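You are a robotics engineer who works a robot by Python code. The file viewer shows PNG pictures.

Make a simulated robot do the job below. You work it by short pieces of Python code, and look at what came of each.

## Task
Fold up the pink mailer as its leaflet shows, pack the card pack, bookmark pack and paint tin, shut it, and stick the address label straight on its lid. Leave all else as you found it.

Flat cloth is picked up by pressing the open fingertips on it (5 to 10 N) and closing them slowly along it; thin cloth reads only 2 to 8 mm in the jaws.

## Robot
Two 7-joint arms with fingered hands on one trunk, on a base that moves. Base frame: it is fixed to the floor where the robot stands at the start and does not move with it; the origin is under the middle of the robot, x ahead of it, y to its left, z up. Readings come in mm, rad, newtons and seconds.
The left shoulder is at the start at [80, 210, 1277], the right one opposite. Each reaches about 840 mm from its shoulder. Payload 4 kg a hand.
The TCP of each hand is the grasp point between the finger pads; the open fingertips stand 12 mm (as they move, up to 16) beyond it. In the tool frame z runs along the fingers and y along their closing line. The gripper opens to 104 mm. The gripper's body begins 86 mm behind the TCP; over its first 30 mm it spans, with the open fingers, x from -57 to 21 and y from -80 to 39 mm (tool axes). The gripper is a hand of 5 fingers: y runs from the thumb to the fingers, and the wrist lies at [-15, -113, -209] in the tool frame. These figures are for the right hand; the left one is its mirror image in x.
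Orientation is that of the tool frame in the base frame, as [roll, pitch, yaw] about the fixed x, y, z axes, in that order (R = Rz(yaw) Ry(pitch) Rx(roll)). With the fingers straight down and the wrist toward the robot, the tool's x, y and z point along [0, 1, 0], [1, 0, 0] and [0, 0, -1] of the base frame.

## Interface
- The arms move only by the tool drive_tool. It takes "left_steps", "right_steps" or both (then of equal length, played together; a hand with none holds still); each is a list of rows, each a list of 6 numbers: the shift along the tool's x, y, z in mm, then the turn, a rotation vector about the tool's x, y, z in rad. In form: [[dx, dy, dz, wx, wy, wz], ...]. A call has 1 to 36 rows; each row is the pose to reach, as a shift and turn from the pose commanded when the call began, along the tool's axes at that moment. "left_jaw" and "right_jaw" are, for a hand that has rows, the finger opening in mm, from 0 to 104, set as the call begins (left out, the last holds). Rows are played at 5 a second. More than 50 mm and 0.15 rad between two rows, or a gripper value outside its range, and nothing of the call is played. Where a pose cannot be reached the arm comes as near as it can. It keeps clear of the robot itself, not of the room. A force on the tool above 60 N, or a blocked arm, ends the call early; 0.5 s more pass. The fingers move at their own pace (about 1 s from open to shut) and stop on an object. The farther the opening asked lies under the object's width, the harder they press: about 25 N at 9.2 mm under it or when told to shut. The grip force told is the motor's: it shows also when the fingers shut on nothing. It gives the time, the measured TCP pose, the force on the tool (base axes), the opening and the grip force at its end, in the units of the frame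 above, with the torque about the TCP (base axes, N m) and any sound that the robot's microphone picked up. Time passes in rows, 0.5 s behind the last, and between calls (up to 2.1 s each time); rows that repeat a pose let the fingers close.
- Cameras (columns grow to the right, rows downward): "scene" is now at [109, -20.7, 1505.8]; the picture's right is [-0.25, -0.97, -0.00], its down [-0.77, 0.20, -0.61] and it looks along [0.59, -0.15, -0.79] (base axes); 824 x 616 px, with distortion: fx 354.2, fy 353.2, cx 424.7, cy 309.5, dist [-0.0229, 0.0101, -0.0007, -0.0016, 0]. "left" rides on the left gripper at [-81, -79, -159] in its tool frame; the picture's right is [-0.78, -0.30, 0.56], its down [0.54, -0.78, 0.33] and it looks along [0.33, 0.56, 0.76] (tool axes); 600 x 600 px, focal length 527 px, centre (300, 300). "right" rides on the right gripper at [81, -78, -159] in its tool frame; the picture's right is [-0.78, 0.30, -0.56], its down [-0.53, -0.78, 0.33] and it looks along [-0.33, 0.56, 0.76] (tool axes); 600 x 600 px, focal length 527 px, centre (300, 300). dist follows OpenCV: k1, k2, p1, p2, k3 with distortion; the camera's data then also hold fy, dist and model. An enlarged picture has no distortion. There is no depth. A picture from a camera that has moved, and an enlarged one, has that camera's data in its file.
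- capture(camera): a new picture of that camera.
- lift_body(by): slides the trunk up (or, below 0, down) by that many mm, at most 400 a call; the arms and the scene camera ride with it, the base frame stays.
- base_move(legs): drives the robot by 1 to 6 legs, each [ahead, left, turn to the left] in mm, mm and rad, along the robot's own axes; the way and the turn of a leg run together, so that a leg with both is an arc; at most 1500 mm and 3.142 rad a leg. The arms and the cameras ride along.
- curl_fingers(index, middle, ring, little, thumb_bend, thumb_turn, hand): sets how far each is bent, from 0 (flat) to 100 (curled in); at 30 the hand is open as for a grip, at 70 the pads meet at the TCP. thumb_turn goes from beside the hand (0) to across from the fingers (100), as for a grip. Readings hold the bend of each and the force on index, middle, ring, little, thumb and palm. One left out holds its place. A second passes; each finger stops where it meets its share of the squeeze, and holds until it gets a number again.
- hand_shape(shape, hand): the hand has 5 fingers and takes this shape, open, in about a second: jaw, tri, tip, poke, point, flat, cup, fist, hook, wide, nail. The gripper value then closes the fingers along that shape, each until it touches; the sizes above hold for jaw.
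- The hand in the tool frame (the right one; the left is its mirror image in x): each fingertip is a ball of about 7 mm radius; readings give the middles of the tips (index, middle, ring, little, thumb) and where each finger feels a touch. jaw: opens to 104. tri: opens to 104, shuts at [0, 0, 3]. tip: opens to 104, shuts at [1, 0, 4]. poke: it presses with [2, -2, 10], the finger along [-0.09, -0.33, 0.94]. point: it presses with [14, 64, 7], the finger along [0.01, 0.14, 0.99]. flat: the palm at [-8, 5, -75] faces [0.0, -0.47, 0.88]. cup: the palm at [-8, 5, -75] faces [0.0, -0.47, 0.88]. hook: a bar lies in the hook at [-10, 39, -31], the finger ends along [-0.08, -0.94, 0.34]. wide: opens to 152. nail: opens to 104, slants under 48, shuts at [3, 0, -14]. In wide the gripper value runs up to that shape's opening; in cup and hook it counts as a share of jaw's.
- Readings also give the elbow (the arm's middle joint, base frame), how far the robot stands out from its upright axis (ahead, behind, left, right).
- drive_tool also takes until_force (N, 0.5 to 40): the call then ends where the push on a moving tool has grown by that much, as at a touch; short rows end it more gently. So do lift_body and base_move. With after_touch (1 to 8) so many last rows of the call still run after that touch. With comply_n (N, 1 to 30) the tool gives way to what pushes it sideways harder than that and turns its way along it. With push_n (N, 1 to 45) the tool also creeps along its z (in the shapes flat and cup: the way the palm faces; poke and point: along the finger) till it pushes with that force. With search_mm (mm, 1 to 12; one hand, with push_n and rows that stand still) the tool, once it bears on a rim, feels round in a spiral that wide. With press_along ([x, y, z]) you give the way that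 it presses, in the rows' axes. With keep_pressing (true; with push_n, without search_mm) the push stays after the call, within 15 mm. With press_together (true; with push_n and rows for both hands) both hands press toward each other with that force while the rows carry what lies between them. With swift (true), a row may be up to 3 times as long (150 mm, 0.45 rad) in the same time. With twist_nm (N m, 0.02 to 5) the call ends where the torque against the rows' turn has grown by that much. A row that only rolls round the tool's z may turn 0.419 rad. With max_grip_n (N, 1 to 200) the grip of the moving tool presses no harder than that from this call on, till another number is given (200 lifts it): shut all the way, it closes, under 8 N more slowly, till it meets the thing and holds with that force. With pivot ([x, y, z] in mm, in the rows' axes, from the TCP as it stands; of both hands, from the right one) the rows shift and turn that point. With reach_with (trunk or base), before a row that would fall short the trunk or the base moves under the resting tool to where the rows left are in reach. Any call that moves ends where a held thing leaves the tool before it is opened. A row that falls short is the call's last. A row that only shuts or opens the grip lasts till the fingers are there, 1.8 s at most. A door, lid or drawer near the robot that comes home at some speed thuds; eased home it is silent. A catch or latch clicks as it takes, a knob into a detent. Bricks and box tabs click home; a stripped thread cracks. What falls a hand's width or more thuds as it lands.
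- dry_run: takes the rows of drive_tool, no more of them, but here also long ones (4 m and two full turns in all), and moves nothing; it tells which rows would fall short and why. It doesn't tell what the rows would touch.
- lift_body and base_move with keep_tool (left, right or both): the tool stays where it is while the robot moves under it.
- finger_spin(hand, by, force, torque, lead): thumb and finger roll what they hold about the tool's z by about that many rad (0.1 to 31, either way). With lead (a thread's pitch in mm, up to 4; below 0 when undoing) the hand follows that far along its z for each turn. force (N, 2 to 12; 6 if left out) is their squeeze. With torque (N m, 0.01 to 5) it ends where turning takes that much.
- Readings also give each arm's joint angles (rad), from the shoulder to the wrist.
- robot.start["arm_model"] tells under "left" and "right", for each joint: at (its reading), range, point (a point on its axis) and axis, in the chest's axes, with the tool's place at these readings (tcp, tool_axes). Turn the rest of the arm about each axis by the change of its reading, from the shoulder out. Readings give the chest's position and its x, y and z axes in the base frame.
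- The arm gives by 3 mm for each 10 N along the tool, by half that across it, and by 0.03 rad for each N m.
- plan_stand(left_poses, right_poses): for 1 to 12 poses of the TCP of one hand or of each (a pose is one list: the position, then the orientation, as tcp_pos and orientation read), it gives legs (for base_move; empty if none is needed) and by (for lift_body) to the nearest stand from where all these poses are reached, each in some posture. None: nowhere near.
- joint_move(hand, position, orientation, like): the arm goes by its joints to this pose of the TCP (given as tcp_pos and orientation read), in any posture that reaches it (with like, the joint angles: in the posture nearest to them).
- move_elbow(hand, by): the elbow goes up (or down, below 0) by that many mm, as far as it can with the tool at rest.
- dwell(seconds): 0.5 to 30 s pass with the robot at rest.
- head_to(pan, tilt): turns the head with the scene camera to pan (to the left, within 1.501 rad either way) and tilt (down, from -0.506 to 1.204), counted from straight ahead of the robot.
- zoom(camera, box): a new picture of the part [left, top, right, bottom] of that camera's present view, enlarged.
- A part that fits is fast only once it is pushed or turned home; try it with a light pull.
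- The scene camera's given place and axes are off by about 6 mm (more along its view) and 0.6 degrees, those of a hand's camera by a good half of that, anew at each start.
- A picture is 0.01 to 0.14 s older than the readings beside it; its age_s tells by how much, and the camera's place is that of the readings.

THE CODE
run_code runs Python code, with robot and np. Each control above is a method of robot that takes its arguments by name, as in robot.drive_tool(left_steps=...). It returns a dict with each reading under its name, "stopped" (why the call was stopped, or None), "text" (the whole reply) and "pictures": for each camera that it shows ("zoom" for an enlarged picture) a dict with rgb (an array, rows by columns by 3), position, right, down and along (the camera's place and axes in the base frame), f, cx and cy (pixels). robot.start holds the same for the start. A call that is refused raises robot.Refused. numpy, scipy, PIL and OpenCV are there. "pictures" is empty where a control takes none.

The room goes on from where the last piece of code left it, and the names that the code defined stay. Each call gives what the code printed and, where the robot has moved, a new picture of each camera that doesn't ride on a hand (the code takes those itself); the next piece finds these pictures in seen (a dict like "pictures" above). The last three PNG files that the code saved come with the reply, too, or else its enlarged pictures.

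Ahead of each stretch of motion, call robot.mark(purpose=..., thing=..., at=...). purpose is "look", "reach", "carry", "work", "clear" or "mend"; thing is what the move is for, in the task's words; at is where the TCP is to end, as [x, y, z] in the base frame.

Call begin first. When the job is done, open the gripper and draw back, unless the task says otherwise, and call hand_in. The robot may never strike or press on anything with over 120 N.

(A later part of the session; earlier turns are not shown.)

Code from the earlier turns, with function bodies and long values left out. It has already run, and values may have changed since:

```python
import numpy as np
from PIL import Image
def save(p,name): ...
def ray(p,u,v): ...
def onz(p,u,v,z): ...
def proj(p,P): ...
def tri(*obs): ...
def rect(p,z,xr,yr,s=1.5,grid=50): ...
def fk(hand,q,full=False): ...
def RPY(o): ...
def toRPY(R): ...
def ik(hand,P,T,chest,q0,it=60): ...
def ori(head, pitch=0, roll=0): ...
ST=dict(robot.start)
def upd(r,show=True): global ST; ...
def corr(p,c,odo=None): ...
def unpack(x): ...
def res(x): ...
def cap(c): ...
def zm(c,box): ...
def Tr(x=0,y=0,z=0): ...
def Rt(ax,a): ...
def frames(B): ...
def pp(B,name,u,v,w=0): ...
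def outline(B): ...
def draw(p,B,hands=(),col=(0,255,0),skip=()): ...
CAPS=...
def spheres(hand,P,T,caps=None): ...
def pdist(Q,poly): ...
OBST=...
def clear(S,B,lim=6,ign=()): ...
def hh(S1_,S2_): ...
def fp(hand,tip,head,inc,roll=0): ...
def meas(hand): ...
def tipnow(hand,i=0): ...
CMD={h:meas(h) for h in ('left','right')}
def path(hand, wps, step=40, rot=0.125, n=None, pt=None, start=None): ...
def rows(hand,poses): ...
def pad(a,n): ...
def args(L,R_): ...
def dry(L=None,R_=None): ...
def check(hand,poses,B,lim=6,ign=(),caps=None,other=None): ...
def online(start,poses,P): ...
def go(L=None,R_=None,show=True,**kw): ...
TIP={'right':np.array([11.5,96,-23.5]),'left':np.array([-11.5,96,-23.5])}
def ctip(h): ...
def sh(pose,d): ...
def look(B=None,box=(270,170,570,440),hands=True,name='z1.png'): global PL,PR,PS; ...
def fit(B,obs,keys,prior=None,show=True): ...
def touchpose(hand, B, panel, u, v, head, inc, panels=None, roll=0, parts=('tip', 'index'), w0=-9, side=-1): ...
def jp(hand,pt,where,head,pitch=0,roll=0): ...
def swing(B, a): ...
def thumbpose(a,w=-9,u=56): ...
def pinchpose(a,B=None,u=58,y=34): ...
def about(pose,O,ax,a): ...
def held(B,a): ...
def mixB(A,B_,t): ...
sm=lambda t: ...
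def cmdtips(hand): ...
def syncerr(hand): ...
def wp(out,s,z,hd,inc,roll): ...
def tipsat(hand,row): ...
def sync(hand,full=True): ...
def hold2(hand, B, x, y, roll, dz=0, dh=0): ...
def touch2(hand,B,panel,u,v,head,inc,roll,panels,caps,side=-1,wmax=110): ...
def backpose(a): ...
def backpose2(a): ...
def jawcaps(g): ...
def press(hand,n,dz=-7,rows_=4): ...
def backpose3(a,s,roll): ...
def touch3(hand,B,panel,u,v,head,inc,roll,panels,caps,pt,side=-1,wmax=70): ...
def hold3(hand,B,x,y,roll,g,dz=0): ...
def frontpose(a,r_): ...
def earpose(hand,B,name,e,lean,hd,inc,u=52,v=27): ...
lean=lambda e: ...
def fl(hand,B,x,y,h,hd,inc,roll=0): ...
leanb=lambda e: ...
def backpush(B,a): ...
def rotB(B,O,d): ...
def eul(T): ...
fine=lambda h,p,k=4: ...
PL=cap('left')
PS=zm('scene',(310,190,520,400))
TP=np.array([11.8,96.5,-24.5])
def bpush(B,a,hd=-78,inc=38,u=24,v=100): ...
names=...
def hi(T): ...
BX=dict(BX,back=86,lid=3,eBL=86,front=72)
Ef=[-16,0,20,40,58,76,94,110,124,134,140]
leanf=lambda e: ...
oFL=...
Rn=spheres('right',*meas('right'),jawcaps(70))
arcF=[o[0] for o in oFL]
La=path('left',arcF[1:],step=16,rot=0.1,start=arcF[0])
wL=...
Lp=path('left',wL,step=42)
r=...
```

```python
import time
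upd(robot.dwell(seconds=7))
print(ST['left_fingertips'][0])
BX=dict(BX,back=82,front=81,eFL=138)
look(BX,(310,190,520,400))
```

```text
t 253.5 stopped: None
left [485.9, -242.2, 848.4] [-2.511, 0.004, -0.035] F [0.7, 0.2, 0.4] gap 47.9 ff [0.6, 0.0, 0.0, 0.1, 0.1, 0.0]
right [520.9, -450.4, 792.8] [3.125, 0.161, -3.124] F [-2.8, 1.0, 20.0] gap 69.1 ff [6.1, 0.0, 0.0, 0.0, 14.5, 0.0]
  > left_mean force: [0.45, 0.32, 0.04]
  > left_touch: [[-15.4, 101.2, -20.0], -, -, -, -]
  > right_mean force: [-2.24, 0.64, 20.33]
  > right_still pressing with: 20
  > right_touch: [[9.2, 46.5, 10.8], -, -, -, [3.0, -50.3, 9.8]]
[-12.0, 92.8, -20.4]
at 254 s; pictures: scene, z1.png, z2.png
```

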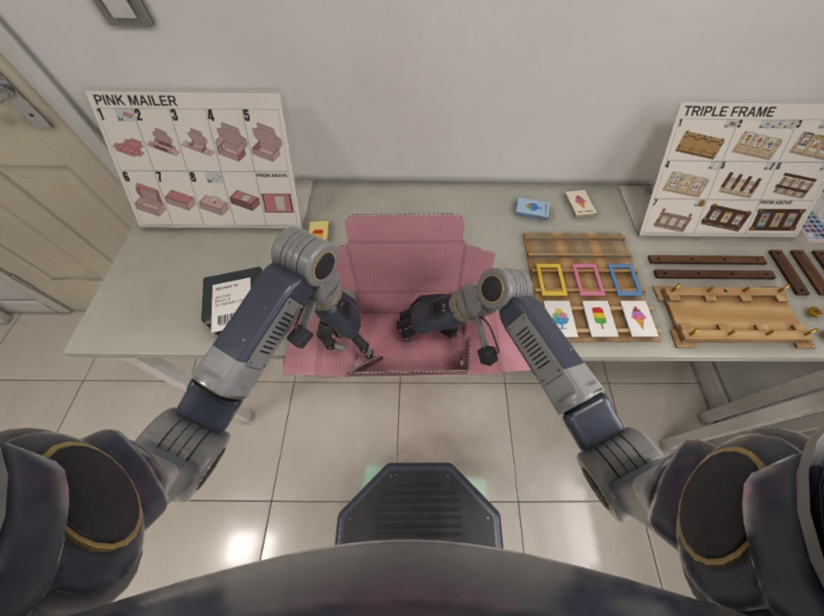

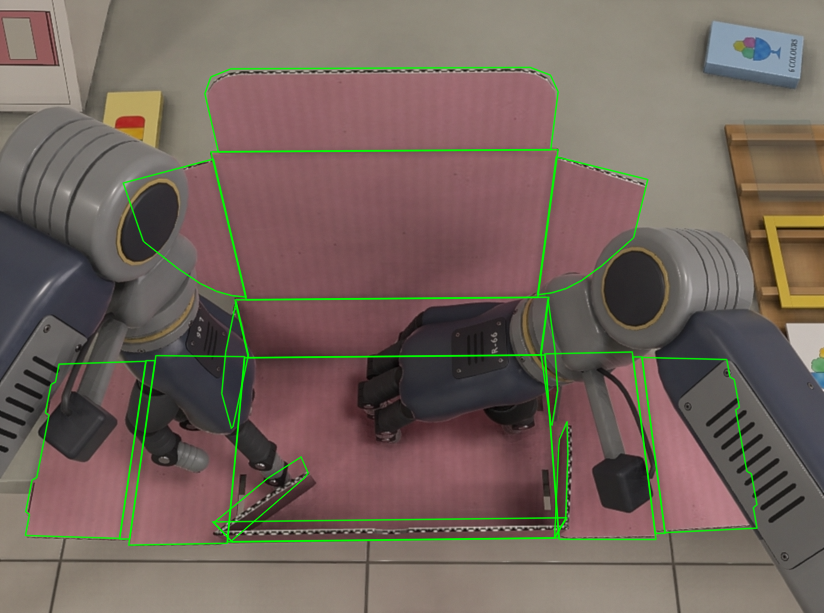

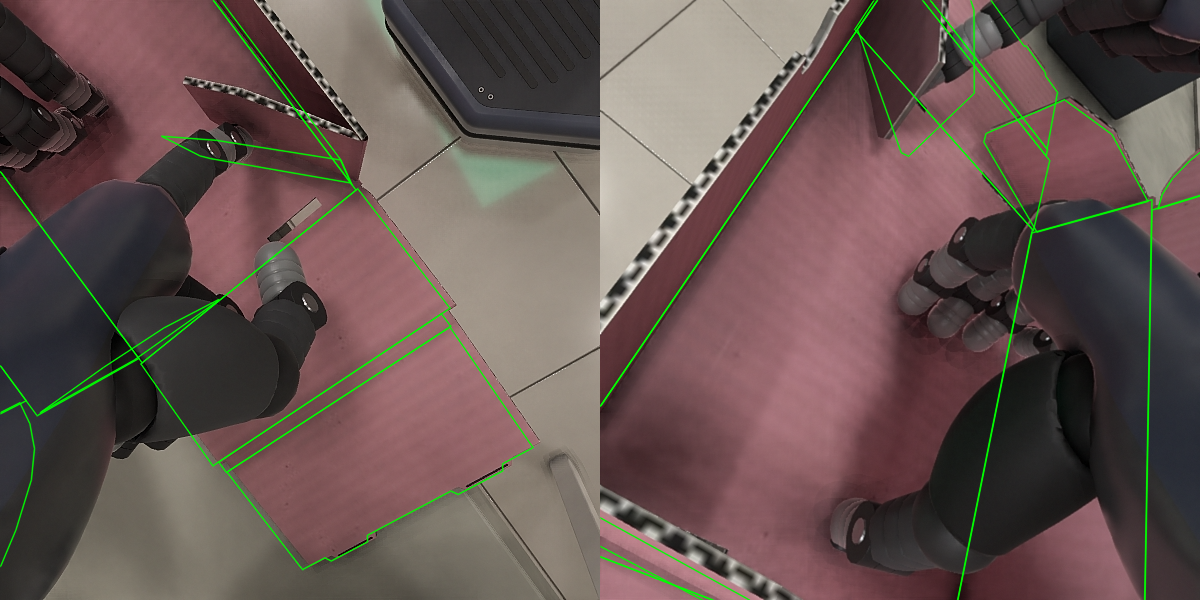

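```python
BX=dict(BX,front=76,eFL=86,back=82,x=513.5)
def fpush(B,a,hd=-48,inc=40,u=36,v=96): return touch3('left',dict(B,front=a),'front',u,-v,B['yaw']+hd,inc,0,['front','eFL'],CAPS['long'],TP)
for a in (66,80,94):
    p,w=fpush(BX,a); print(a,np.round(p[0]+p[1]@TIP['left']),w,clear(spheres('left',*p),dict(BX,front=a),lim=14))
def lift(h,B,a,hd,inc,r=54,x=-55):
    s='L' if h=='left' else 'R'; sg=1 if h=='left' else -1
    return touch3(h,dict(B,**{'out'+s:a}),'out'+s,r,-x*sg,B['yaw']-sg*hd,inc,0,['out'+s,'sp'+s,'in'+s],CAPS['long'],TP)
print(pp(BX,'outL',54,55))
A=[-12,0,15,30,45,60,75,85,91]
oL=[lift('left',BX,a,np.interp(a,[0,90],[22,42]),np.interp(a,[0,90],[14,24])) for a in A]
for a,o in zip(A,oL):
    print(a,np.round(o[0][0]+o[0][1]@TIP['left']),o[1],{k:v for k,v in clear(spheres('left',*o[0]),dict(BX,outL=a,front=85),lim=14).items()})
```

```text
66 [ 415. -317.  812.] ('index', 'front', [47.0, -103.0]) {('tip', 'front'): 0.8, ('index', 'front'): 0.0, ('tip', 'eFL'): 8.1, ('index', 'eFL'): 3.5}
80 [ 423. -317.  817.] ('tip', 'front', [35.0, -97.0]) {('tip', 'front'): 0.0, ('index', 'front'): 2.0, ('tip', 'eFL'): 8.8, ('index', 'eFL'): 6.6}
94 [ 432. -316.  819.] ('tip', 'front', [35.0, -97.0]) {('tip', 'front'): -0.0, ('index', 'front'): 4.6, ('tip', 'eFL'): 10.0, ('index', 'eFL'): 8.8}
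[ 455.5 -242.   783.9]
-12 [ 456. -247.  753.] ('index', 'outL', [63.0, 78.0]) {('tip', 'outL'): 7.9, ('index', 'outL'): -0.0, ('tip', 'spL'): 11.5, ('index', 'spL'): 3.2, ('index', 'inL'): 7.7}
0 [ 456. -242.  765.] ('index', 'outL', [64.0, 78.0]) {('tip', 'outL'): 6.6, ('index', 'outL'): 0.0, ('tip', 'spL'): 10.0, ('index', 'spL'): 2.5, ('index', 'inL'): 6.4}
15 [ 455. -240.  782.] ('index', 'outL', [68.0, 77.0]) {('tip', 'outL'): 5.0, ('index', 'outL'): 0.0, ('tip', 'spL'): 8.2, ('index', 'spL'): 1.6, ('tip', 'inL'): 13.2, ('index', 'inL'): 4.2}
30 [ 456. -243.  800.] ('index', 'outL', [62.0, 65.0]) {('tip', 'outL'): 2.7, ('index', 'outL'): 0.0, ('tip', 'spL'): 6.0, ('index', 'spL'): 0.3, ('tip', 'inL'): 11.2, ('index', 'inL'): 2.7}
45 [ 456. -251.  814.] ('index', 'outL', [63.0, 65.0]) {('tip', 'outL'): 2.0, ('index', 'outL'): -0.0, ('tip', 'spL'): 5.1, ('index', 'spL'): 1.2, ('tip', 'inL'): 10.5, ('index', 'inL'): 3.7}
60 [ 456. -262.  826.] ('tip', 'outL', [53.0, 55.0]) {('tip', 'outL'): 0.0, ('index', 'outL'): 0.4, ('tip', 'spL'): 4.9, ('index', 'spL'): 1.8, ('tip', 'inL'): 10.3, ('index', 'inL'): 5.3}
75 [ 456. -274.  833.] ('tip', 'outL', [53.0, 55.0]) {('tip', 'outL'): -0.0, ('index', 'outL'): 3.1, ('tip', 'spL'): 6.5, ('index', 'spL'): 4.4, ('tip', 'inL'): 11.7, ('index', 'inL'): 8.6}
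85 [ 456. -283.  836.] ('tip', 'outL', [53.0, 55.0]) {('tip', 'eFL'): 6.4, ('index', 'eFL'): 12.4, ('tip', 'outL'): 0.0, ('index', 'outL'): 4.8, ('tip', 'spL'): 7.8, ('index', 'spL'): 6.3, ('tip', 'inL'): 12.9, ('index', 'inL'): 10.4}
91 [ 456. -289.  837.] ('tip', 'outL', [53.0, 55.0]) {('tip', 'eFL'): 0.9, ('index', 'eFL'): 7.0, ('tip', 'outL'): 0.0, ('index', 'outL'): 5.7, ('tip', 'spL'): 8.5, ('index', 'spL'): 7.4, ('tip', 'inL'): 13.6, ('index', 'inL'): 11.5}
at 254 s; pictures: none, as the robot has not moved
```

```python
f66=fpush(BX,64)[0]
wL=[arcF[8],arcF[6],arcF[4],fl('left',BX,-72,158,34,-70,56),fl('left',BX,-112,138,32,-56,46),sh(f66,(-2,6,0))]
L1=path('left',wL,step=32)
L2=path('left',[fpush(BX,a)[0] for a in (76,86,92,96)],step=6,n=4,start=L1[-1])
L2=L2+[L2[-1]]*2
u0=oL[0][0]
wL=[fl('left',BX,-104,112,30,-44,36),fl('left',BX,-112,160,-5,-30,22),sh(u0,(-28,4,0)),sh(u0,(0,3,3))]
L3=path('left',wL,step=36,start=L2[-1])
fine2=lambda h,p,s,k=4,pt=None: path(h,p,n=len(p)*k,start=s,pt=pt)
F_=fine('left',L1); check('left',F_[len(F_)//3:],dict(BX,eFL=84),lim=14)
check('left',fine2('left',L3,L2[-1])[3:],dict(BX,front=84),lim=14)
print(len(L1),len(L2),len(L3)); dry(L1+L2+L3)
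L4=path('left',[o[0] for o in oL[1:]],step=14,start=L3[-1]); print(len(L4)); dry([L3[-1]]+L4)
```

```text
left 24 rows; near: {('tip', 'front'): (10.2, 23), ('index', 'front'): (11.4, 23), ('tip', 'eFL'): (13.7, 23), ('index', 'eFL'): (12.6, 23)} 
left 25 rows; near: {('index', 'outL'): (10.7, 24), ('index', 'spL'): (12.6, 24)} 
9 6 7
every row is in reach
left fingertips at the last pose, as now bent (base frame): [[453.0, -251.0, 758.0], [361.0, -184.0, 762.0], [365.0, -169.0, 767.0], [367.0, -158.0, 770.0], [394.0, -227.0, 742.0]]
8
every row is in reach
left fingertips at the last pose, as now bent (base frame): [[451.0, -295.0, 840.0], [390.0, -202.0, 862.0], [399.0, -190.0, 868.0], [406.0, -180.0, 871.0], [403.0, -250.0, 835.0]]
at 254 s; pictures: scene
```

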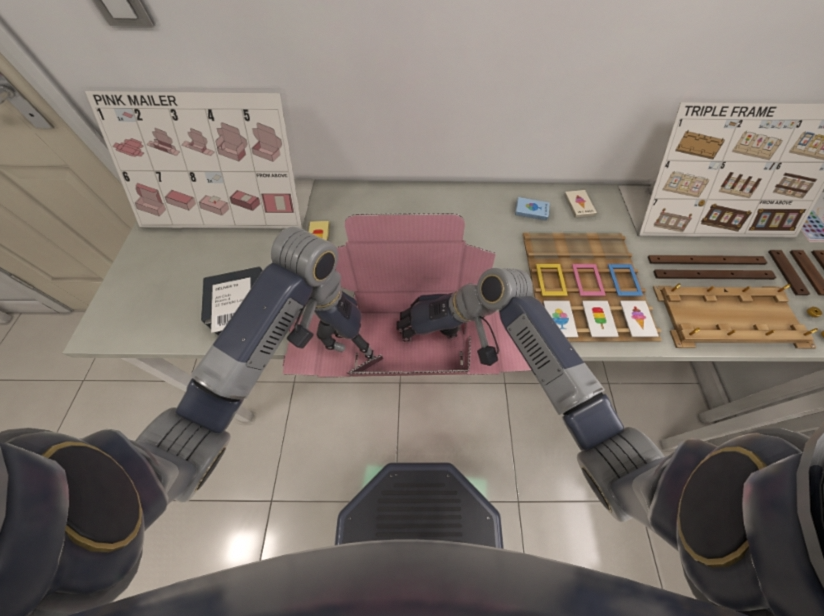

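```python
robot.mark(purpose='work',thing='front wall: stand upright',at=[float(v) for v in L2[-1][0]])
r=go(L1+L2[:4],None)
print(ST['left_fingertips'][0])
look(dict(BX,front=92),(310,190,520,400))
```

```text
t 257.0 stopped: None
left [372.6, -233.9, 816.7] [-2.93, -0.001, 0.746] F [-2.7, -0.6, -0.4] gap 50.6 ff [3.0, 0.0, 0.0, 0.0, 0.0, 0.0]
right [521.8, -452.3, 794.6] [3.127, 0.164, -3.127] F [0.2, 1.3, 18.8] gap 69.3 ff [4.5, 0.0, 0.0, 0.0, 14.7, 0.1]
  > left_touch: [[-7.1, 103.6, -25.1], -, -, -, -]
  > right_still pressing with: 20
  > right_touch: [[8.3, 47.4, 11.7], -, -, -, [2.0, -49.4, 10.1]]
  > left joints allow a turn about the tool's z of: [0.698, -1.047]
  left tip [ 431.5 -314.4  819.4] err 2.4 q [1.45, -0.57, -0.76, 2.05, 0.05, -1.62, -1.6]
[-11.4, 96.3, -23.5]
at 257 s; pictures: scene, z1.png, z2.png
```

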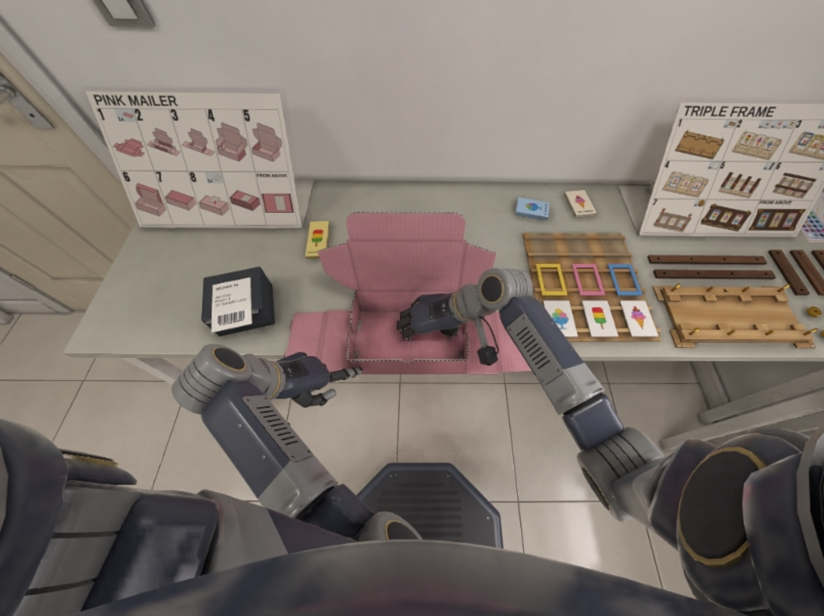

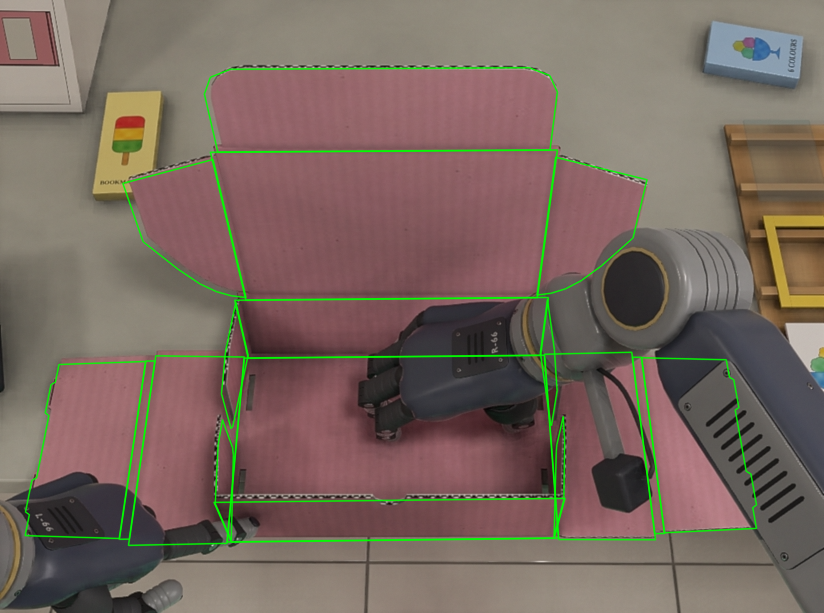

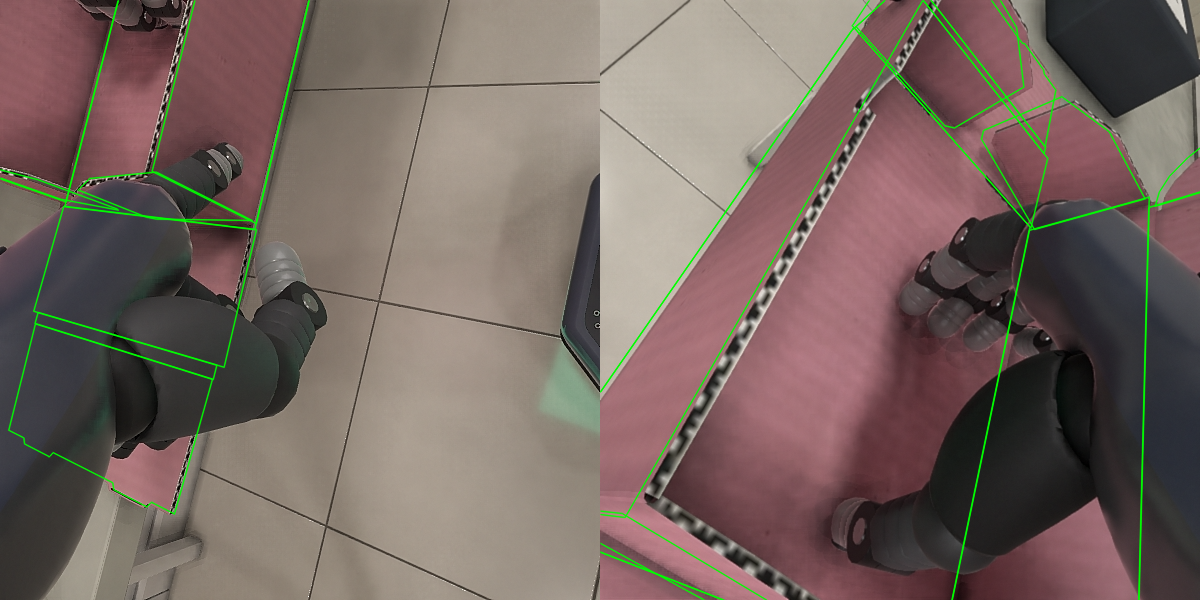

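```python
BX=dict(BX,x=515,yaw=0.7,front=85,back=82)
oL=[lift('left',BX,a,np.interp(a,[0,90],[22,42]),np.interp(a,[0,90],[14,24])) for a in A]
u0=oL[0][0]
wL=[fl('left',BX,-104,112,30,-44,36),fl('left',BX,-112,160,-5,-30,22),sh(u0,(-28,4,0)),sh(u0,(0,3,3))]
L3=path('left',wL,step=36)
L4=path('left',[o[0] for o in oL[1:]],step=14,start=L3[-1])
dry(L3+L4)
robot.mark(purpose='reach',thing='left side wall of the mailer',at=[float(v) for v in L3[-1][0]])
r=go(L3,None)
print(ST['left_fingertips'][0],ST['left_elbow'],ST['chest position'])
look(BX,(310,190,520,400))
```

```text
every row is in reach
left fingertips at the last pose, as now bent (base frame): [[459.0, -287.0, 837.0], [393.0, -201.0, 862.0], [402.0, -189.0, 868.0], [409.0, -179.0, 871.0], [405.0, -249.0, 835.0]]
t 258.7 stopped: None
left [380.4, -199.4, 711.3] [2.904, -0.001, 1.197] F [-0.8, -0.7, -0.3] gap 50.4 ff [0.1, 0.0, 0.0, 0.0, 0.0, 0.1]
right [521.9, -452.2, 794.6] [3.127, 0.164, -3.127] F [-1.2, 1.4, 19.6] gap 69.2 ff [5.1, 0.0, 0.0, 0.0, 14.3, 0.0]
  > right_still pressing with: 20
  > right_touch: [[8.8, 46.8, 10.9], -, -, -, [2.8, -50.1, 9.2]]
  > left joints allow a turn about the tool's z of: [2.269, -1.571]
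  left tip [ 457.9 -242.4  758.7] err 3.4 q [1.55, -0.54, -0.24, 1.6, 0.78, -1.32, -2.01]
[-11.7, 96.5, -25.4] [160.5, -390.3, 1011.2] [88.2, -431.4, 1258.9]
at 259 s; pictures: scene, z1.png, z2.png
```

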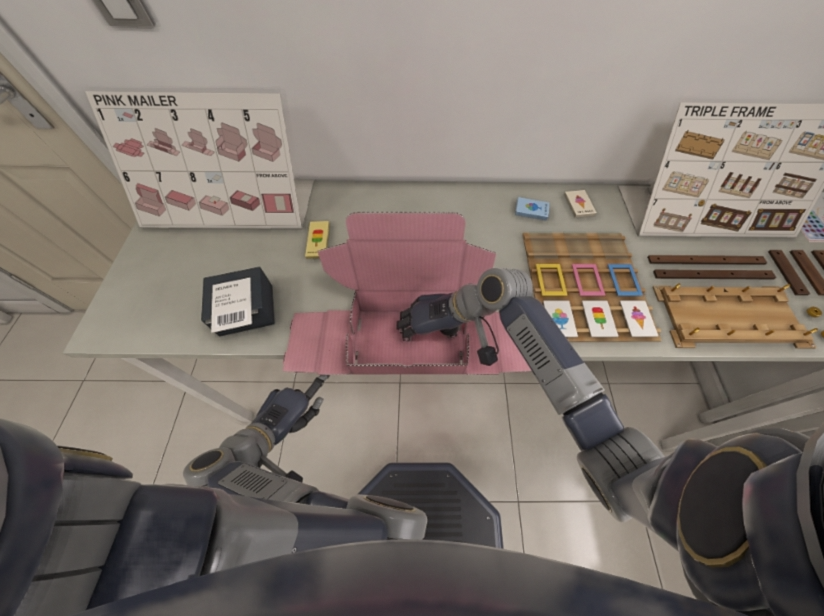

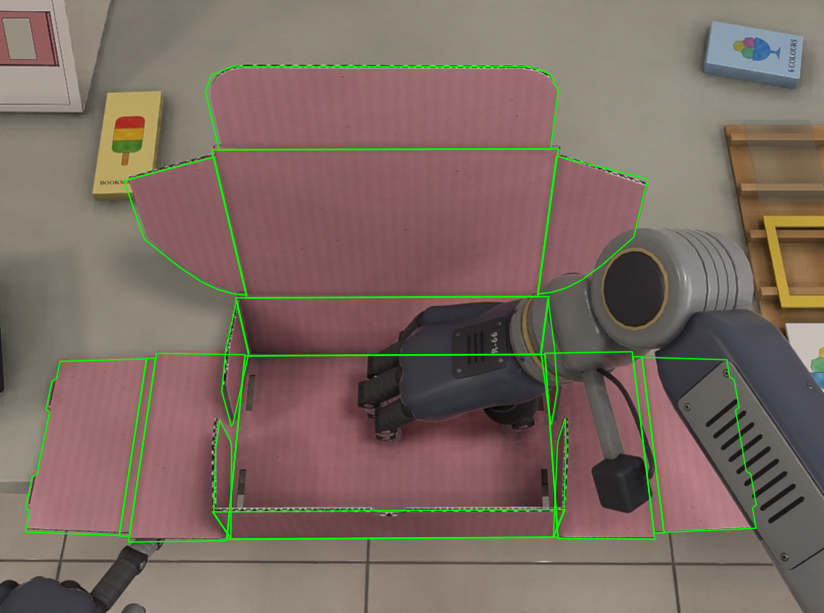

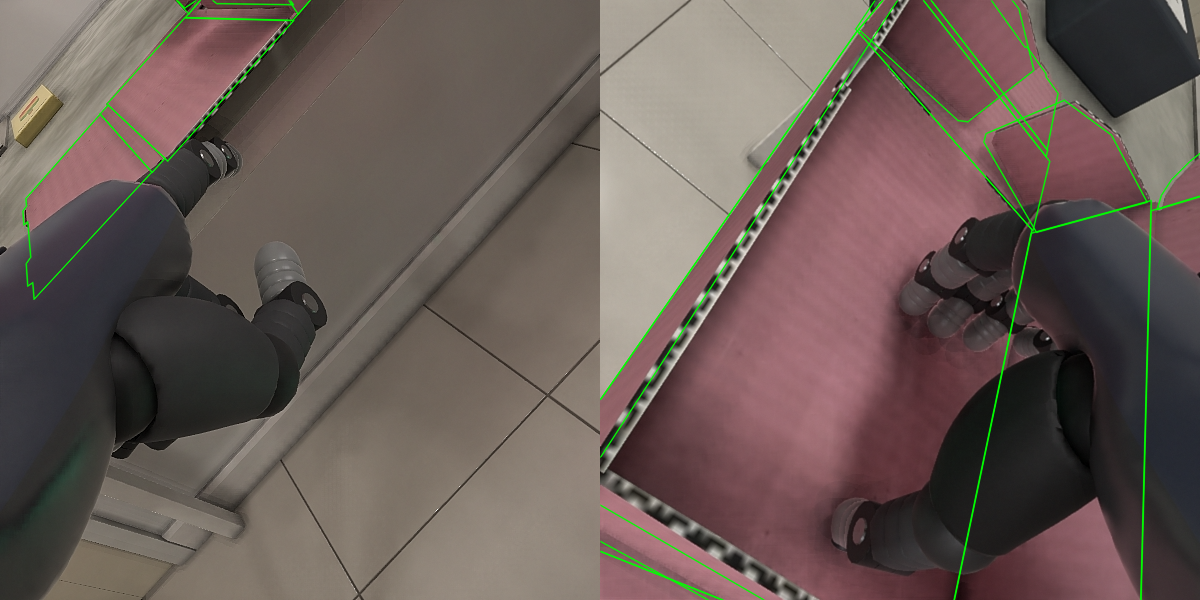

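```python
L4=path('left',[o[0] for o in oL[1:]],step=11)
robot.mark(purpose='work',thing='left side wall: fold up',at=[float(v) for v in L4[-1][0]])
r=go(L4,None)
print(ST['left_fingertips'][0],ST['left_elbow'])
look(dict(BX,outL=90,eFL=90,eBL=90),(310,190,520,400))
```

```text
t 261.1 stopped: None
left [393.6, -217.1, 807.7] [3.072, 0.003, 0.857] F [-1.5, 4.4, 0.2] gap 56.3 ff [4.2, 0.0, 0.0, 0.0, 0.0, 0.0]
right [521.8, -451.9, 794.6] [3.125, 0.164, -3.127] F [-0.7, 0.1, 18.8] gap 69.3 ff [5.9, 0.0, 0.0, 0.0, 13.4, 0.1]
  > left_touch: [[-9.9, 109.4, -32.7], -, -, -, -]
  > right_still pressing with: 20
  > right_touch: [[9.1, 46.9, 11.0], -, -, -, [2.1, -50.3, 9.6]]
  > left joints allow a turn about the tool's z of: [1.047, -1.222]
  left tip [ 464.  -286.7  845.5] err 2.4 q [1.37, -0.45, -0.48, 1.95, 0.51, -1.6, -1.64]
[-6.6, 101.2, -30.8] [129.6, -363.4, 997.6]
at 262 s; pictures: scene, z1.png, z2.png
```

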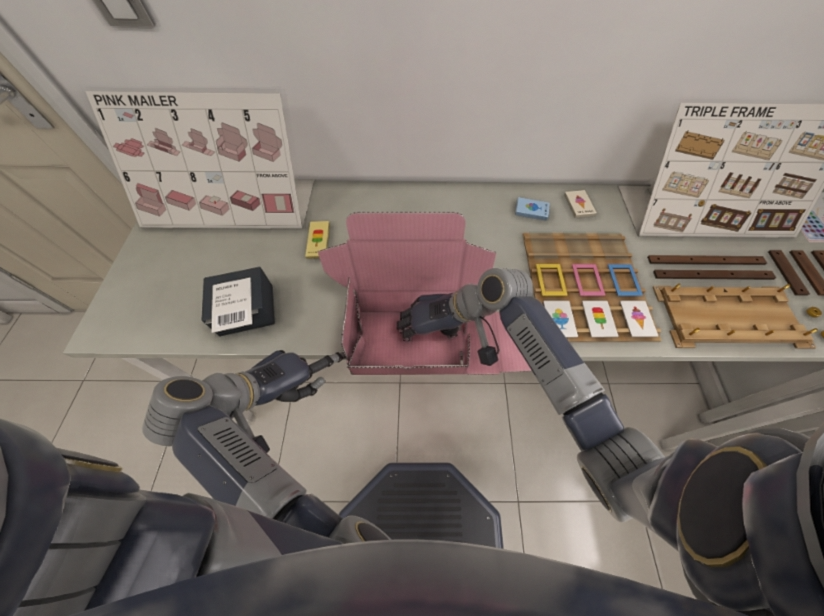

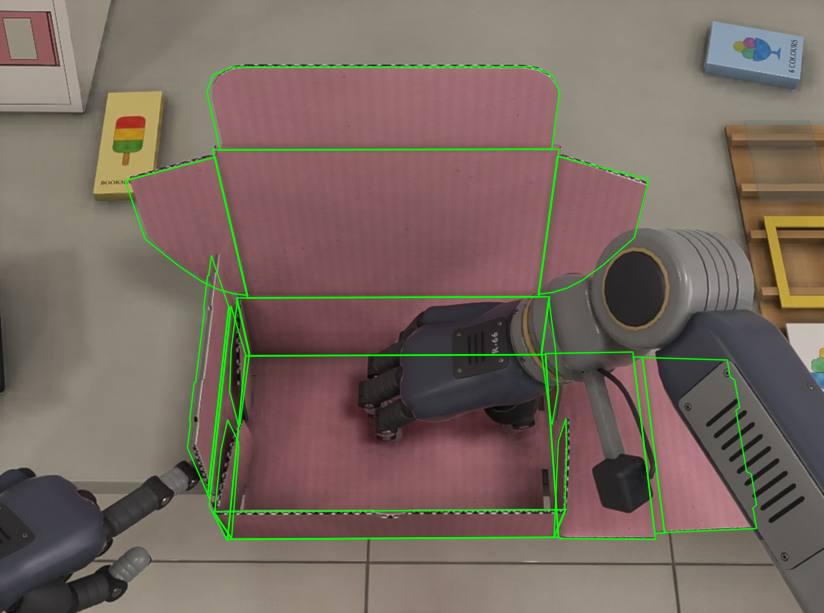

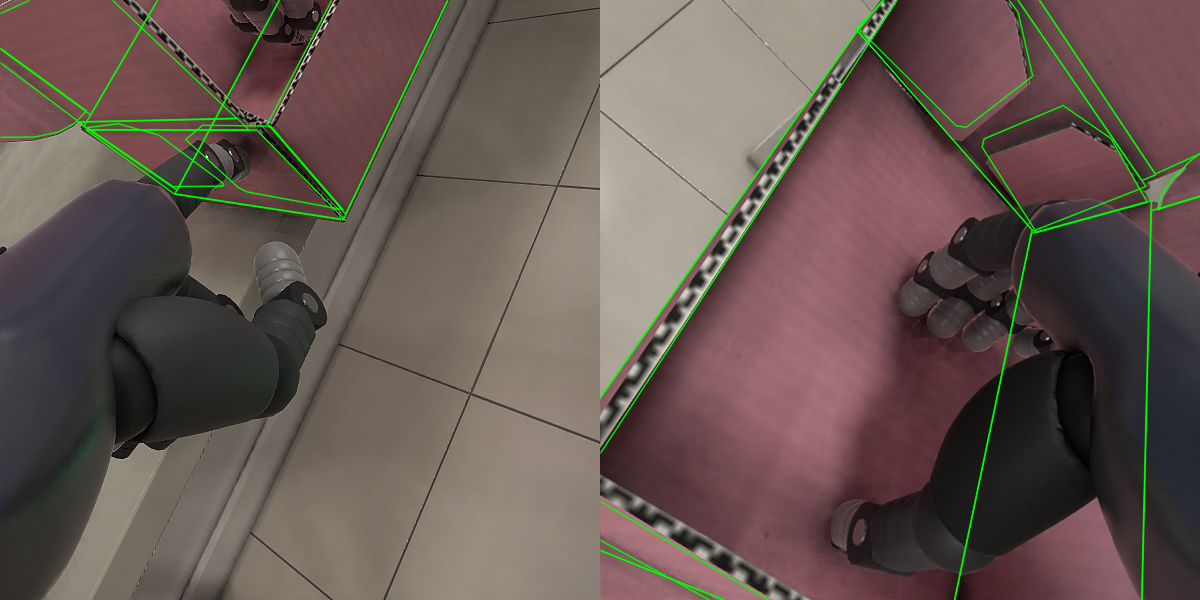

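```python
BX=dict(BX,outL=55,eFL=88,eBL=90)
def jl(h,B,pt,x,y,z,pitch,dh=0,roll=0):
    sg=1 if h=='left' else -1
    return jp(h,pt,pp(B,'floor',x,sg*y,z),B['yaw']-sg*(90+dh),pitch,roll)
def tipM(g): t=g/104; return (-11,7+52*t,4.5+16*t*(1-t))
def tipT(g): t=g/104; return (0,-8-52*t,3-t+16*t*(1-t))
hov=jl('left',BX,tipM(60),-25,245,150,-22,dh=-12)
print(hov[0],clear(spheres('left',*hov,jawcaps(104)),dict(BX,outL=45),lim=30),clear(spheres('left',*hov),dict(BX,outL=45),lim=30))
o60=lift('left',BX,62,38,22)[0]; o45=lift('left',BX,45,38,22)[0]
wL=[o60,sh(o45,(-22,10,2)),sh((o45[0],ori(-52,-10)),(-35,45,45)),(hov[0]+[-55,0,-5],ori(-70,-18)),hov]
Lp=path('left',wL,step=40)
for a in (45,60): check('left',fine('left',Lp)[8:],dict(BX,outL=a),lim=16)
print(len(Lp)); dry(Lp)
```

```text
[ 468.  -132.2  926.9] {} {}
left 24 rows; near: {} 
left 24 rows; near: {} 
8
every row is in reach
left fingertips at the last pose, as now bent (base frame): [[472.0, -211.0, 981.0], [472.0, -102.0, 977.0], [486.0, -95.0, 982.0], [497.0, -90.0, 984.0], [455.0, -154.0, 964.0]]
at 262 s; pictures: scene
```

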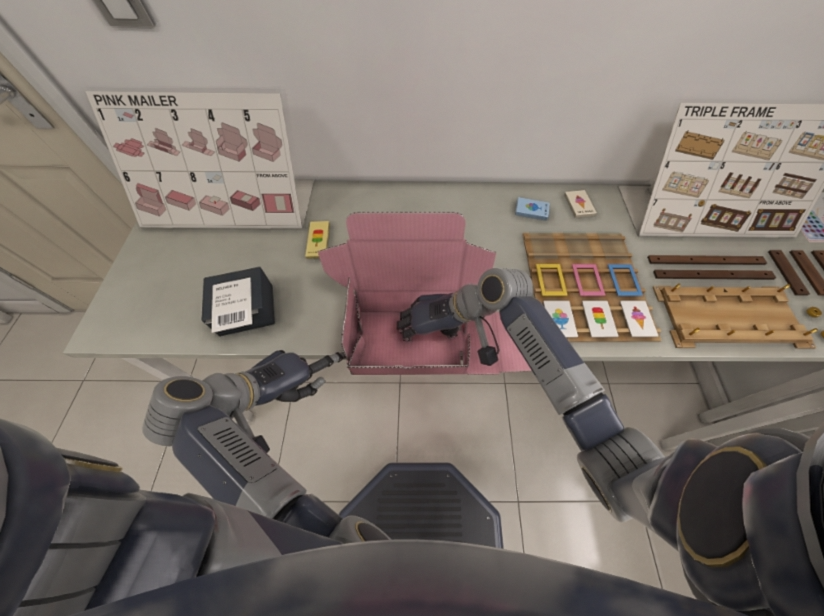

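```python
OBST['label']=((492,-110,852),(630,3,861))
upd(robot.dwell(seconds=4),False)
robot.mark(purpose='reach',thing='left inner panel of the mailer',at=[float(v) for v in hov[0]])
r=go(Lp,None)
if not r['stopped']:
    upd(robot.hand_shape(shape='jaw',hand='left'),False)
print(ST['left_fingertips'],ST['left_elbow'])
look(BX,(300,190,510,400))
```

```text
t 271.0 stopped: None
left [470.6, -134.5, 926.4] [2.76, -0.002, 0.221] F [-0.5, 0.3, 0.2] gap 50.7 ff [0.0, 0.0, 0.1, 0.1, 0.0, 0.0]
right [520.6, -451.1, 794.0] [3.122, 0.159, -3.122] F [-2.5, -1.5, 19.7] gap 70.0 ff [8.0, 0.0, 0.1, 0.0, 12.0, 0.1]
  > right_still pressing with: 20
  > right_touch: [[10.3, 45.6, 10.7], -, -, -, [2.4, -50.8, 9.9]]
  > left joints allow a turn about the tool's z of: [0.698, -2.793]
  left tip [ 475.2 -215.1  985.2] err 3.5 q [-1.58, -0.79, 1.8, 1.44, 1.8, -1.62, -1.52]
[[-6.2, 62.3, 0.9], [10.1, 52.1, 3.9], [28.2, 52.9, 2.2], [42.4, 49.8, -15.8], [-1.1, -55.2, 3.5]] [152.5, -10.6, 1043.5]
at 273 s; pictures: scene, z1.png, z2.png
```

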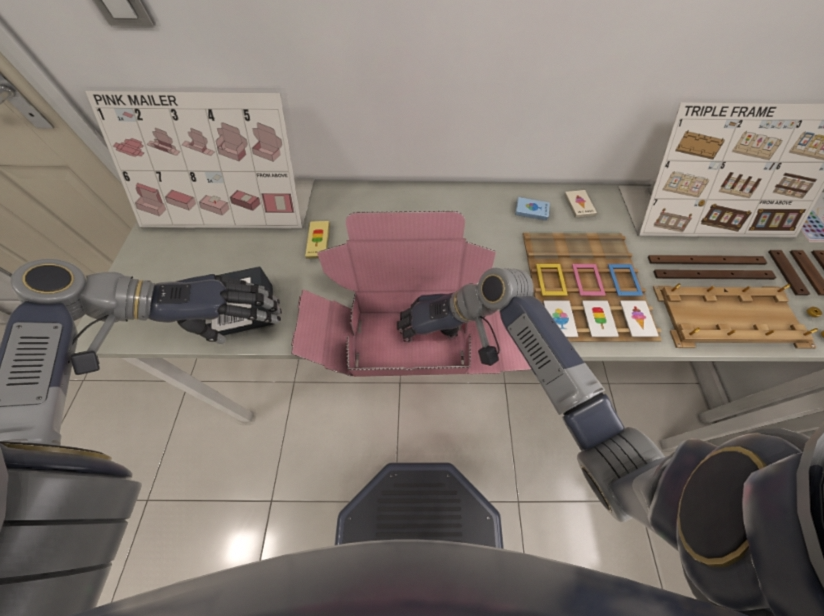

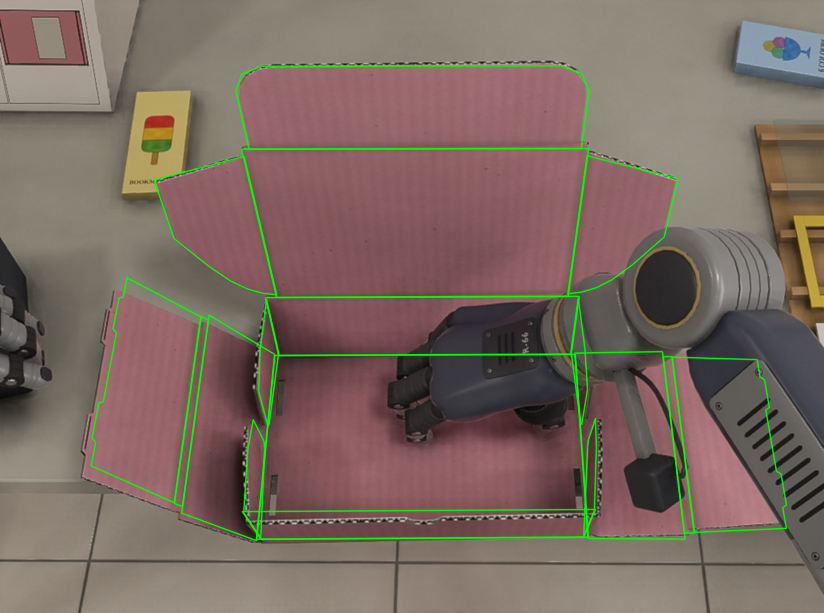

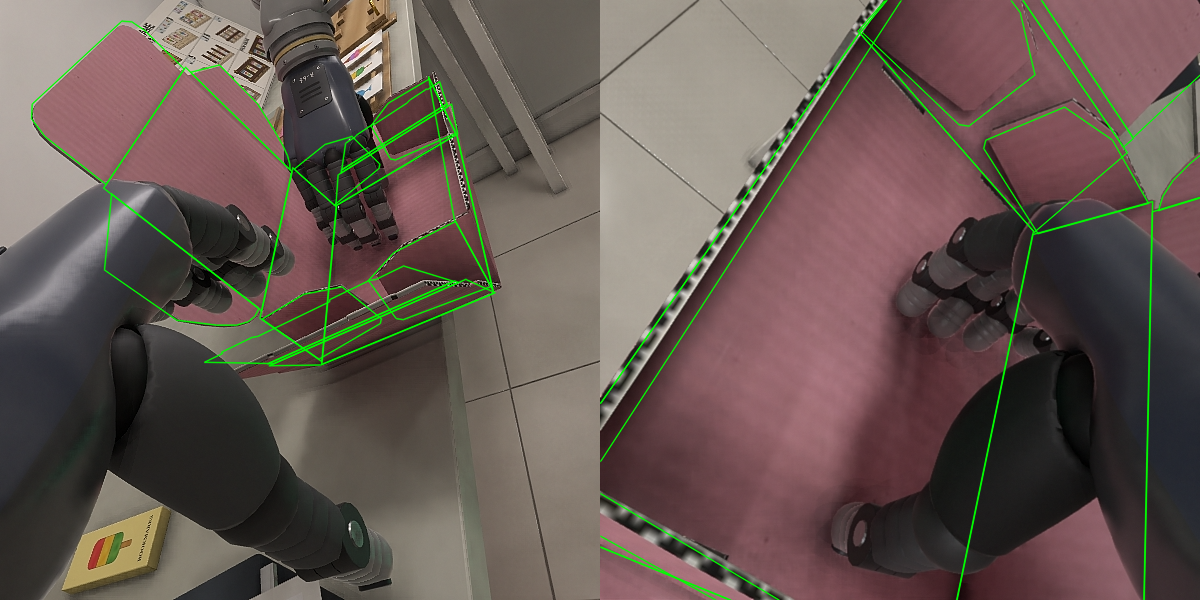

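```python
obs=[(PS,'inL',65.5,-68.5,114,291),(PS,'inL',65.5,68.5,82,478),(PS,'outL',68,76,180,512),(PS,'eFL',70,50,245,429),(PS,'front',68,-113,247,521),(PS,'front',68,113,592,517),
(PS,'lid',145,105,245,148),(PS,'lid',145,-105,587,145),(PS,'eFR',70,50,599,423),(PS,'inR',65.5,68.5,757,358),(PS,'inR',65.5,-68.5,784,526),(PS,'floor',-74,116,258,541),(PS,'floor',-74,-116,586,539)]
print(np.round([proj(PS,pp(BX,*o[1:4])) for o in obs]).tolist())
B1=fit(BX,obs,['x','y','yaw','outL','front','back','eFL','eFR'],prior={'x':4,'y':4,'yaw':3})
Image.fromarray(draw(PS,B1)).save('z1.png'); Image.fromarray(np.hstack([draw(PL,B1),draw(PR,B1)])).save('z2.png')
print(robot.start['arm_model']['left'].keys() if isinstance(robot.start['arm_model']['left'],dict) else robot.start['arm_model']['left'])
```

```text
[[127.0, 278.0], [91.0, 466.0], [182.0, 513.0], [253.0, 420.0], [242.0, 512.0], [596.0, 509.0], [242.0, 149.0], [589.0, 148.0], [595.0, 418.0], [757.0, 360.0], [786.0, 528.0], [257.0, 539.0], [588.0, 537.0]]
{'x': 513.4, 'y': -411.6, 'yaw': 1.3, 'outL': 50.2, 'front': 81.3, 'back': 80.9, 'eFL': 83.9, 'eFR': 83.5} res [1.9 1.4 5.4 1.9 2.3 4.  2.3 0.4 1.3 0.4 2.8 1.4 3. ]
dict_keys(['at', 'range', 'point', 'axis', 'slides', 'tcp', 'tool_axes'])
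at 273 s; pictures: z1.png, z2.png
```

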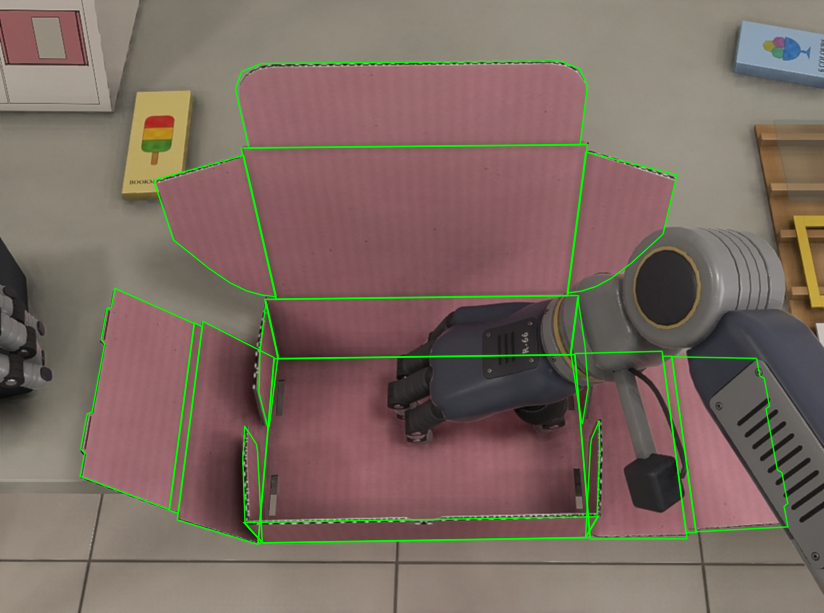

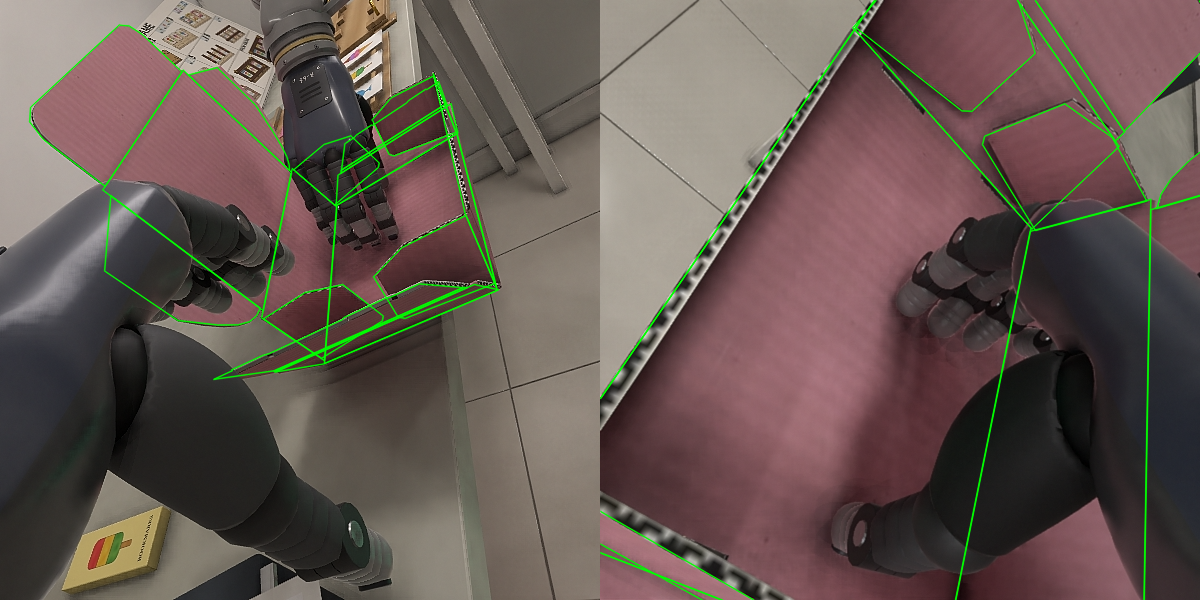

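```python
BX=dict(B1,x=514.2,yaw=1.0,y=-411.3,eBL=88)
def cfg(h,B,a,th):
    s='L' if h=='left' else 'R'; sp=min(th/2,90)
    d={'out'+s:a,'sp'+s:sp,'in'+s:th-sp}
    if a>80: d.update({'eF'+s:90,'eB'+s:90})
    return dict(B,**d)
def fcaps(g): return [c for c in jawcaps(g) if c[0] in('tip','fing','lit')]
def fork(h,B,a,th,g,pitch,s,x=-4):
    sd='L' if h=='left' else 'R'; sg=1 if h=='left' else -1; B2=cfg(h,B,a,th)
    p,w=touch3(h,B2,'in'+sd,s,-x*sg,B['yaw']-sg*90,pitch+28,0,['in'+sd],fcaps(g),tipM(g))
    return p,w,B2
def loc(B,P): M=frames(B)['floor'][0]; return (P-M[:3,3])@M[:3,:3]
def tpt(h,pose,pt): return pose[0]+pose[1]@(np.array(pt,float)*([-1,1,1] if h=='left' else 1))
G=52
spec=[(44,0,-14,55),(55,0,-14,52),(68,0,-16,48),(80,0,-18,45),(91,4,-20,45),(91,25,-22,45),(91,50,-22,46),(91,72,-20,45),(91,92,-16,44),(91,110,-12,44),(91,125,-9,46),(91,138,-6,50)]
oK=[fork('left',BX,a,th,G,p,s) for a,th,p,s in spec]
Rn=spheres('right',*meas('right'),jawcaps(70))
for sp_,o in zip(spec,oK):
    S=spheres('left',*o[0],jawcaps(G))
    print(sp_,'tip',np.round(loc(BX,tpt('left',o[0],tipM(G)))),'th',np.round(loc(BX,tpt('left',o[0],tipT(G)))),o[1],hh(S,Rn)[0],{k:v for k,v in clear(S,o[2],lim=14).items() if k[1]!='inL' or k[0] not in('tip','fing','lit')},{k:v for k,v in clear(Rn,o[2],lim=25).items() if k[1]=='inL'})
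```

```text
(44, 0, -14, 55) tip [ -4. 231.  68.] th [-15. 297.  54.] ('fing', 'inL', [70.0, 21.0]) 203 {('ttip', 'label'): -6.9, ('thumb', 'label'): -8.9} {}
(55, 0, -14, 52) tip [ -4. 211.  88.] th [-15. 277.  74.] ('fing', 'inL', [70.0, 4.0]) 189 {('ttip', 'label'): 13.3, ('thumb', 'label'): 13.5} {}
(68, 0, -16, 48) tip [ -4. 183. 106.] th [-15. 248.  89.] ('fing', 'inL', [70.0, 4.0]) 168 {} {}
(80, 0, -18, 45) tip [ -4. 154. 115.] th [-15. 219.  96.] ('fing', 'inL', [62.0, 4.0]) 146 {} {}
(91, 4, -20, 45) tip [ -4. 123. 121.] th [-15. 187. 100.] ('fing', 'inL', [63.0, 4.0]) 121 {} {}
(91, 25, -22, 45) tip [ -4. 101. 119.] th [-15. 164.  96.] ('tip', 'inL', [45.0, 4.0]) 102 {} {}
(91, 50, -22, 46) tip [ -4.  81. 110.] th [-15. 144.  87.] ('tip', 'inL', [46.0, 4.0]) 81 {} {}
(91, 72, -20, 45) tip [-4. 70. 95.] th [-15. 134.  74.] ('tip', 'inL', [45.0, 4.0]) 63 {('ttip', 'outL'): 10.3, ('ttip', 'spL'): 10.3} {}
(91, 92, -16, 44) tip [-4. 65. 79.] th [-15. 130.  63.] ('tip', 'inL', [44.0, 4.0]) 51 {('ttip', 'eFL'): 8.2, ('ttip', 'outL'): 5.7, ('ttip', 'spL'): 7.3} {}
(91, 110, -12, 44) tip [-4. 65. 64.] th [-15. 131.  52.] ('tip', 'inL', [44.0, 4.0]) 44 {('ttip', 'eFL'): 8.7, ('ttip', 'outL'): 6.1, ('thumb', 'outL'): 13.3, ('ttip', 'spL'): 11.7, ('thumb', 'spL'): 13.5} {}
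(91, 125, -9, 46) tip [-4. 66. 51.] th [-15. 133.  43.] ('tip', 'inL', [46.0, 4.0]) 38 {('ttip', 'eFL'): 10.7, ('ttip', 'outL'): 7.9, ('thumb', 'outL'): 13.3} {}
(91, 138, -6, 50) tip [-4. 69. 38.] th [-15. 136.  33.] ('tip', 'inL', [50.0, 4.0]) 36 {('ttip', 'eFL'): 13.7, ('ttip', 'outL'): 10.8} {}
at 273 s; pictures: none, as the robot has not moved
```

```python
def fork(h,B,a,th,g,pitch,s,x=-4,hd=90):
    sd='L' if h=='left' else 'R'; sg=1 if h=='left' else -1; B2=cfg(h,B,a,th)
    p,w=touch3(h,B2,'in'+sd,s,-x*sg,B['yaw']-sg*hd,pitch+28,0,['in'+sd],fcaps(g),tipM(g))
    return p,w,B2
G=52
spec=[(52,0,-12,55,-26,72),(60,0,-14,53,-22,76),(70,0,-16,49,-15,82),(80,0,-18,46,-9,88),(91,4,-20,45,-4,90),(91,25,-22,45,-4,90),(91,50,-22,46,-4,90),(91,72,-20,45,-4,90),(91,92,-16,44,-4,90),(91,110,-12,45,-4,90),(91,125,-9,48,-4,90),(91,138,-6,52,-4,90)]
oK=[fork('left',BX,a,th,G,p,s,x,hd) for a,th,p,s,x,hd in spec]
pre=sh(oK[0][0],(-2,14,2))
K1=path('left',[sh(pre,(0,6,25)),pre]+[o[0] for o in oK[:5]],step=22,pt=(0,0,0))
K2=path('left',[o[0] for o in oK[5:]],step=14,pt=(0,0,0),start=K1[-1])
check('left',fine2('left',K1,CMD['left'],pt=(0,0,0)),None,lim=25,caps=jawcaps(G))
check('left',fine2('left',K1,CMD['left'],pt=(0,0,0))[:6],None,lim=25,caps=jawcaps(100))
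check('left',[CMD['left'],sh(pre,(0,6,25)),pre],BX,lim=25,caps=jawcaps(G))
print(CMD['left'][0],pre[0],len(K1),len(K2)); dry(K1+K2)
for sp_,o in zip(spec[:5],oK):
    print(sp_,'tip',np.round(loc(BX,tpt('left',o[0],tipM(G)))),'th',np.round(loc(BX,tpt('left',o[0],tipT(G)))),o[1])
```

```text
left 36 rows; near: {} 
left 6 rows; near: {} 
left 3 rows; near: {('tip', 'inL'): (20.2, 2), ('fing', 'inL'): (9.8, 2)} 
[ 468.  -132.2  926.9] [ 460.8 -145.   866.9] 9 9
left hand would fall short: row 9, 10, 11, 12, 13, 14, 15, 16, 17, 18 (row 9: joint 1 at its end (1 is at the shoulder); short by 7.0 mm and 0.017 rad; another posture of the arm reaches the last pose; with reach_with the robot looks for a place from which the rows are in reach)
left fingertips at the last pose, as now bent (base frame): [[492.0, -368.0, 828.0], [509.0, -369.0, 827.0], [526.0, -368.0, 831.0], [541.0, -363.0, 848.0], [496.0, -251.0, 818.0]]
(52, 0, -12, 55, -26, 72) tip [-26. 224.  80.] th [-57. 284.  68.] ('fing', 'inL', [76.0, 41.0])
(60, 0, -14, 53, -22, 76) tip [-22. 206.  96.] th [-49. 267.  81.] ('fing', 'inL', [72.0, 37.0])
(70, 0, -16, 49, -15, 82) tip [-15. 181. 108.] th [-35. 244.  92.] ('fing', 'inL', [72.0, 31.0])
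(80, 0, -18, 46, -9, 88) tip [ -9. 155. 116.] th [-22. 219.  97.] ('fing', 'inL', [64.0, 26.0])
(91, 4, -20, 45, -4, 90) tip [ -4. 123. 121.] th [-15. 187. 100.] ('fing', 'inL', [63.0, 4.0])
at 275 s; pictures: scene
```

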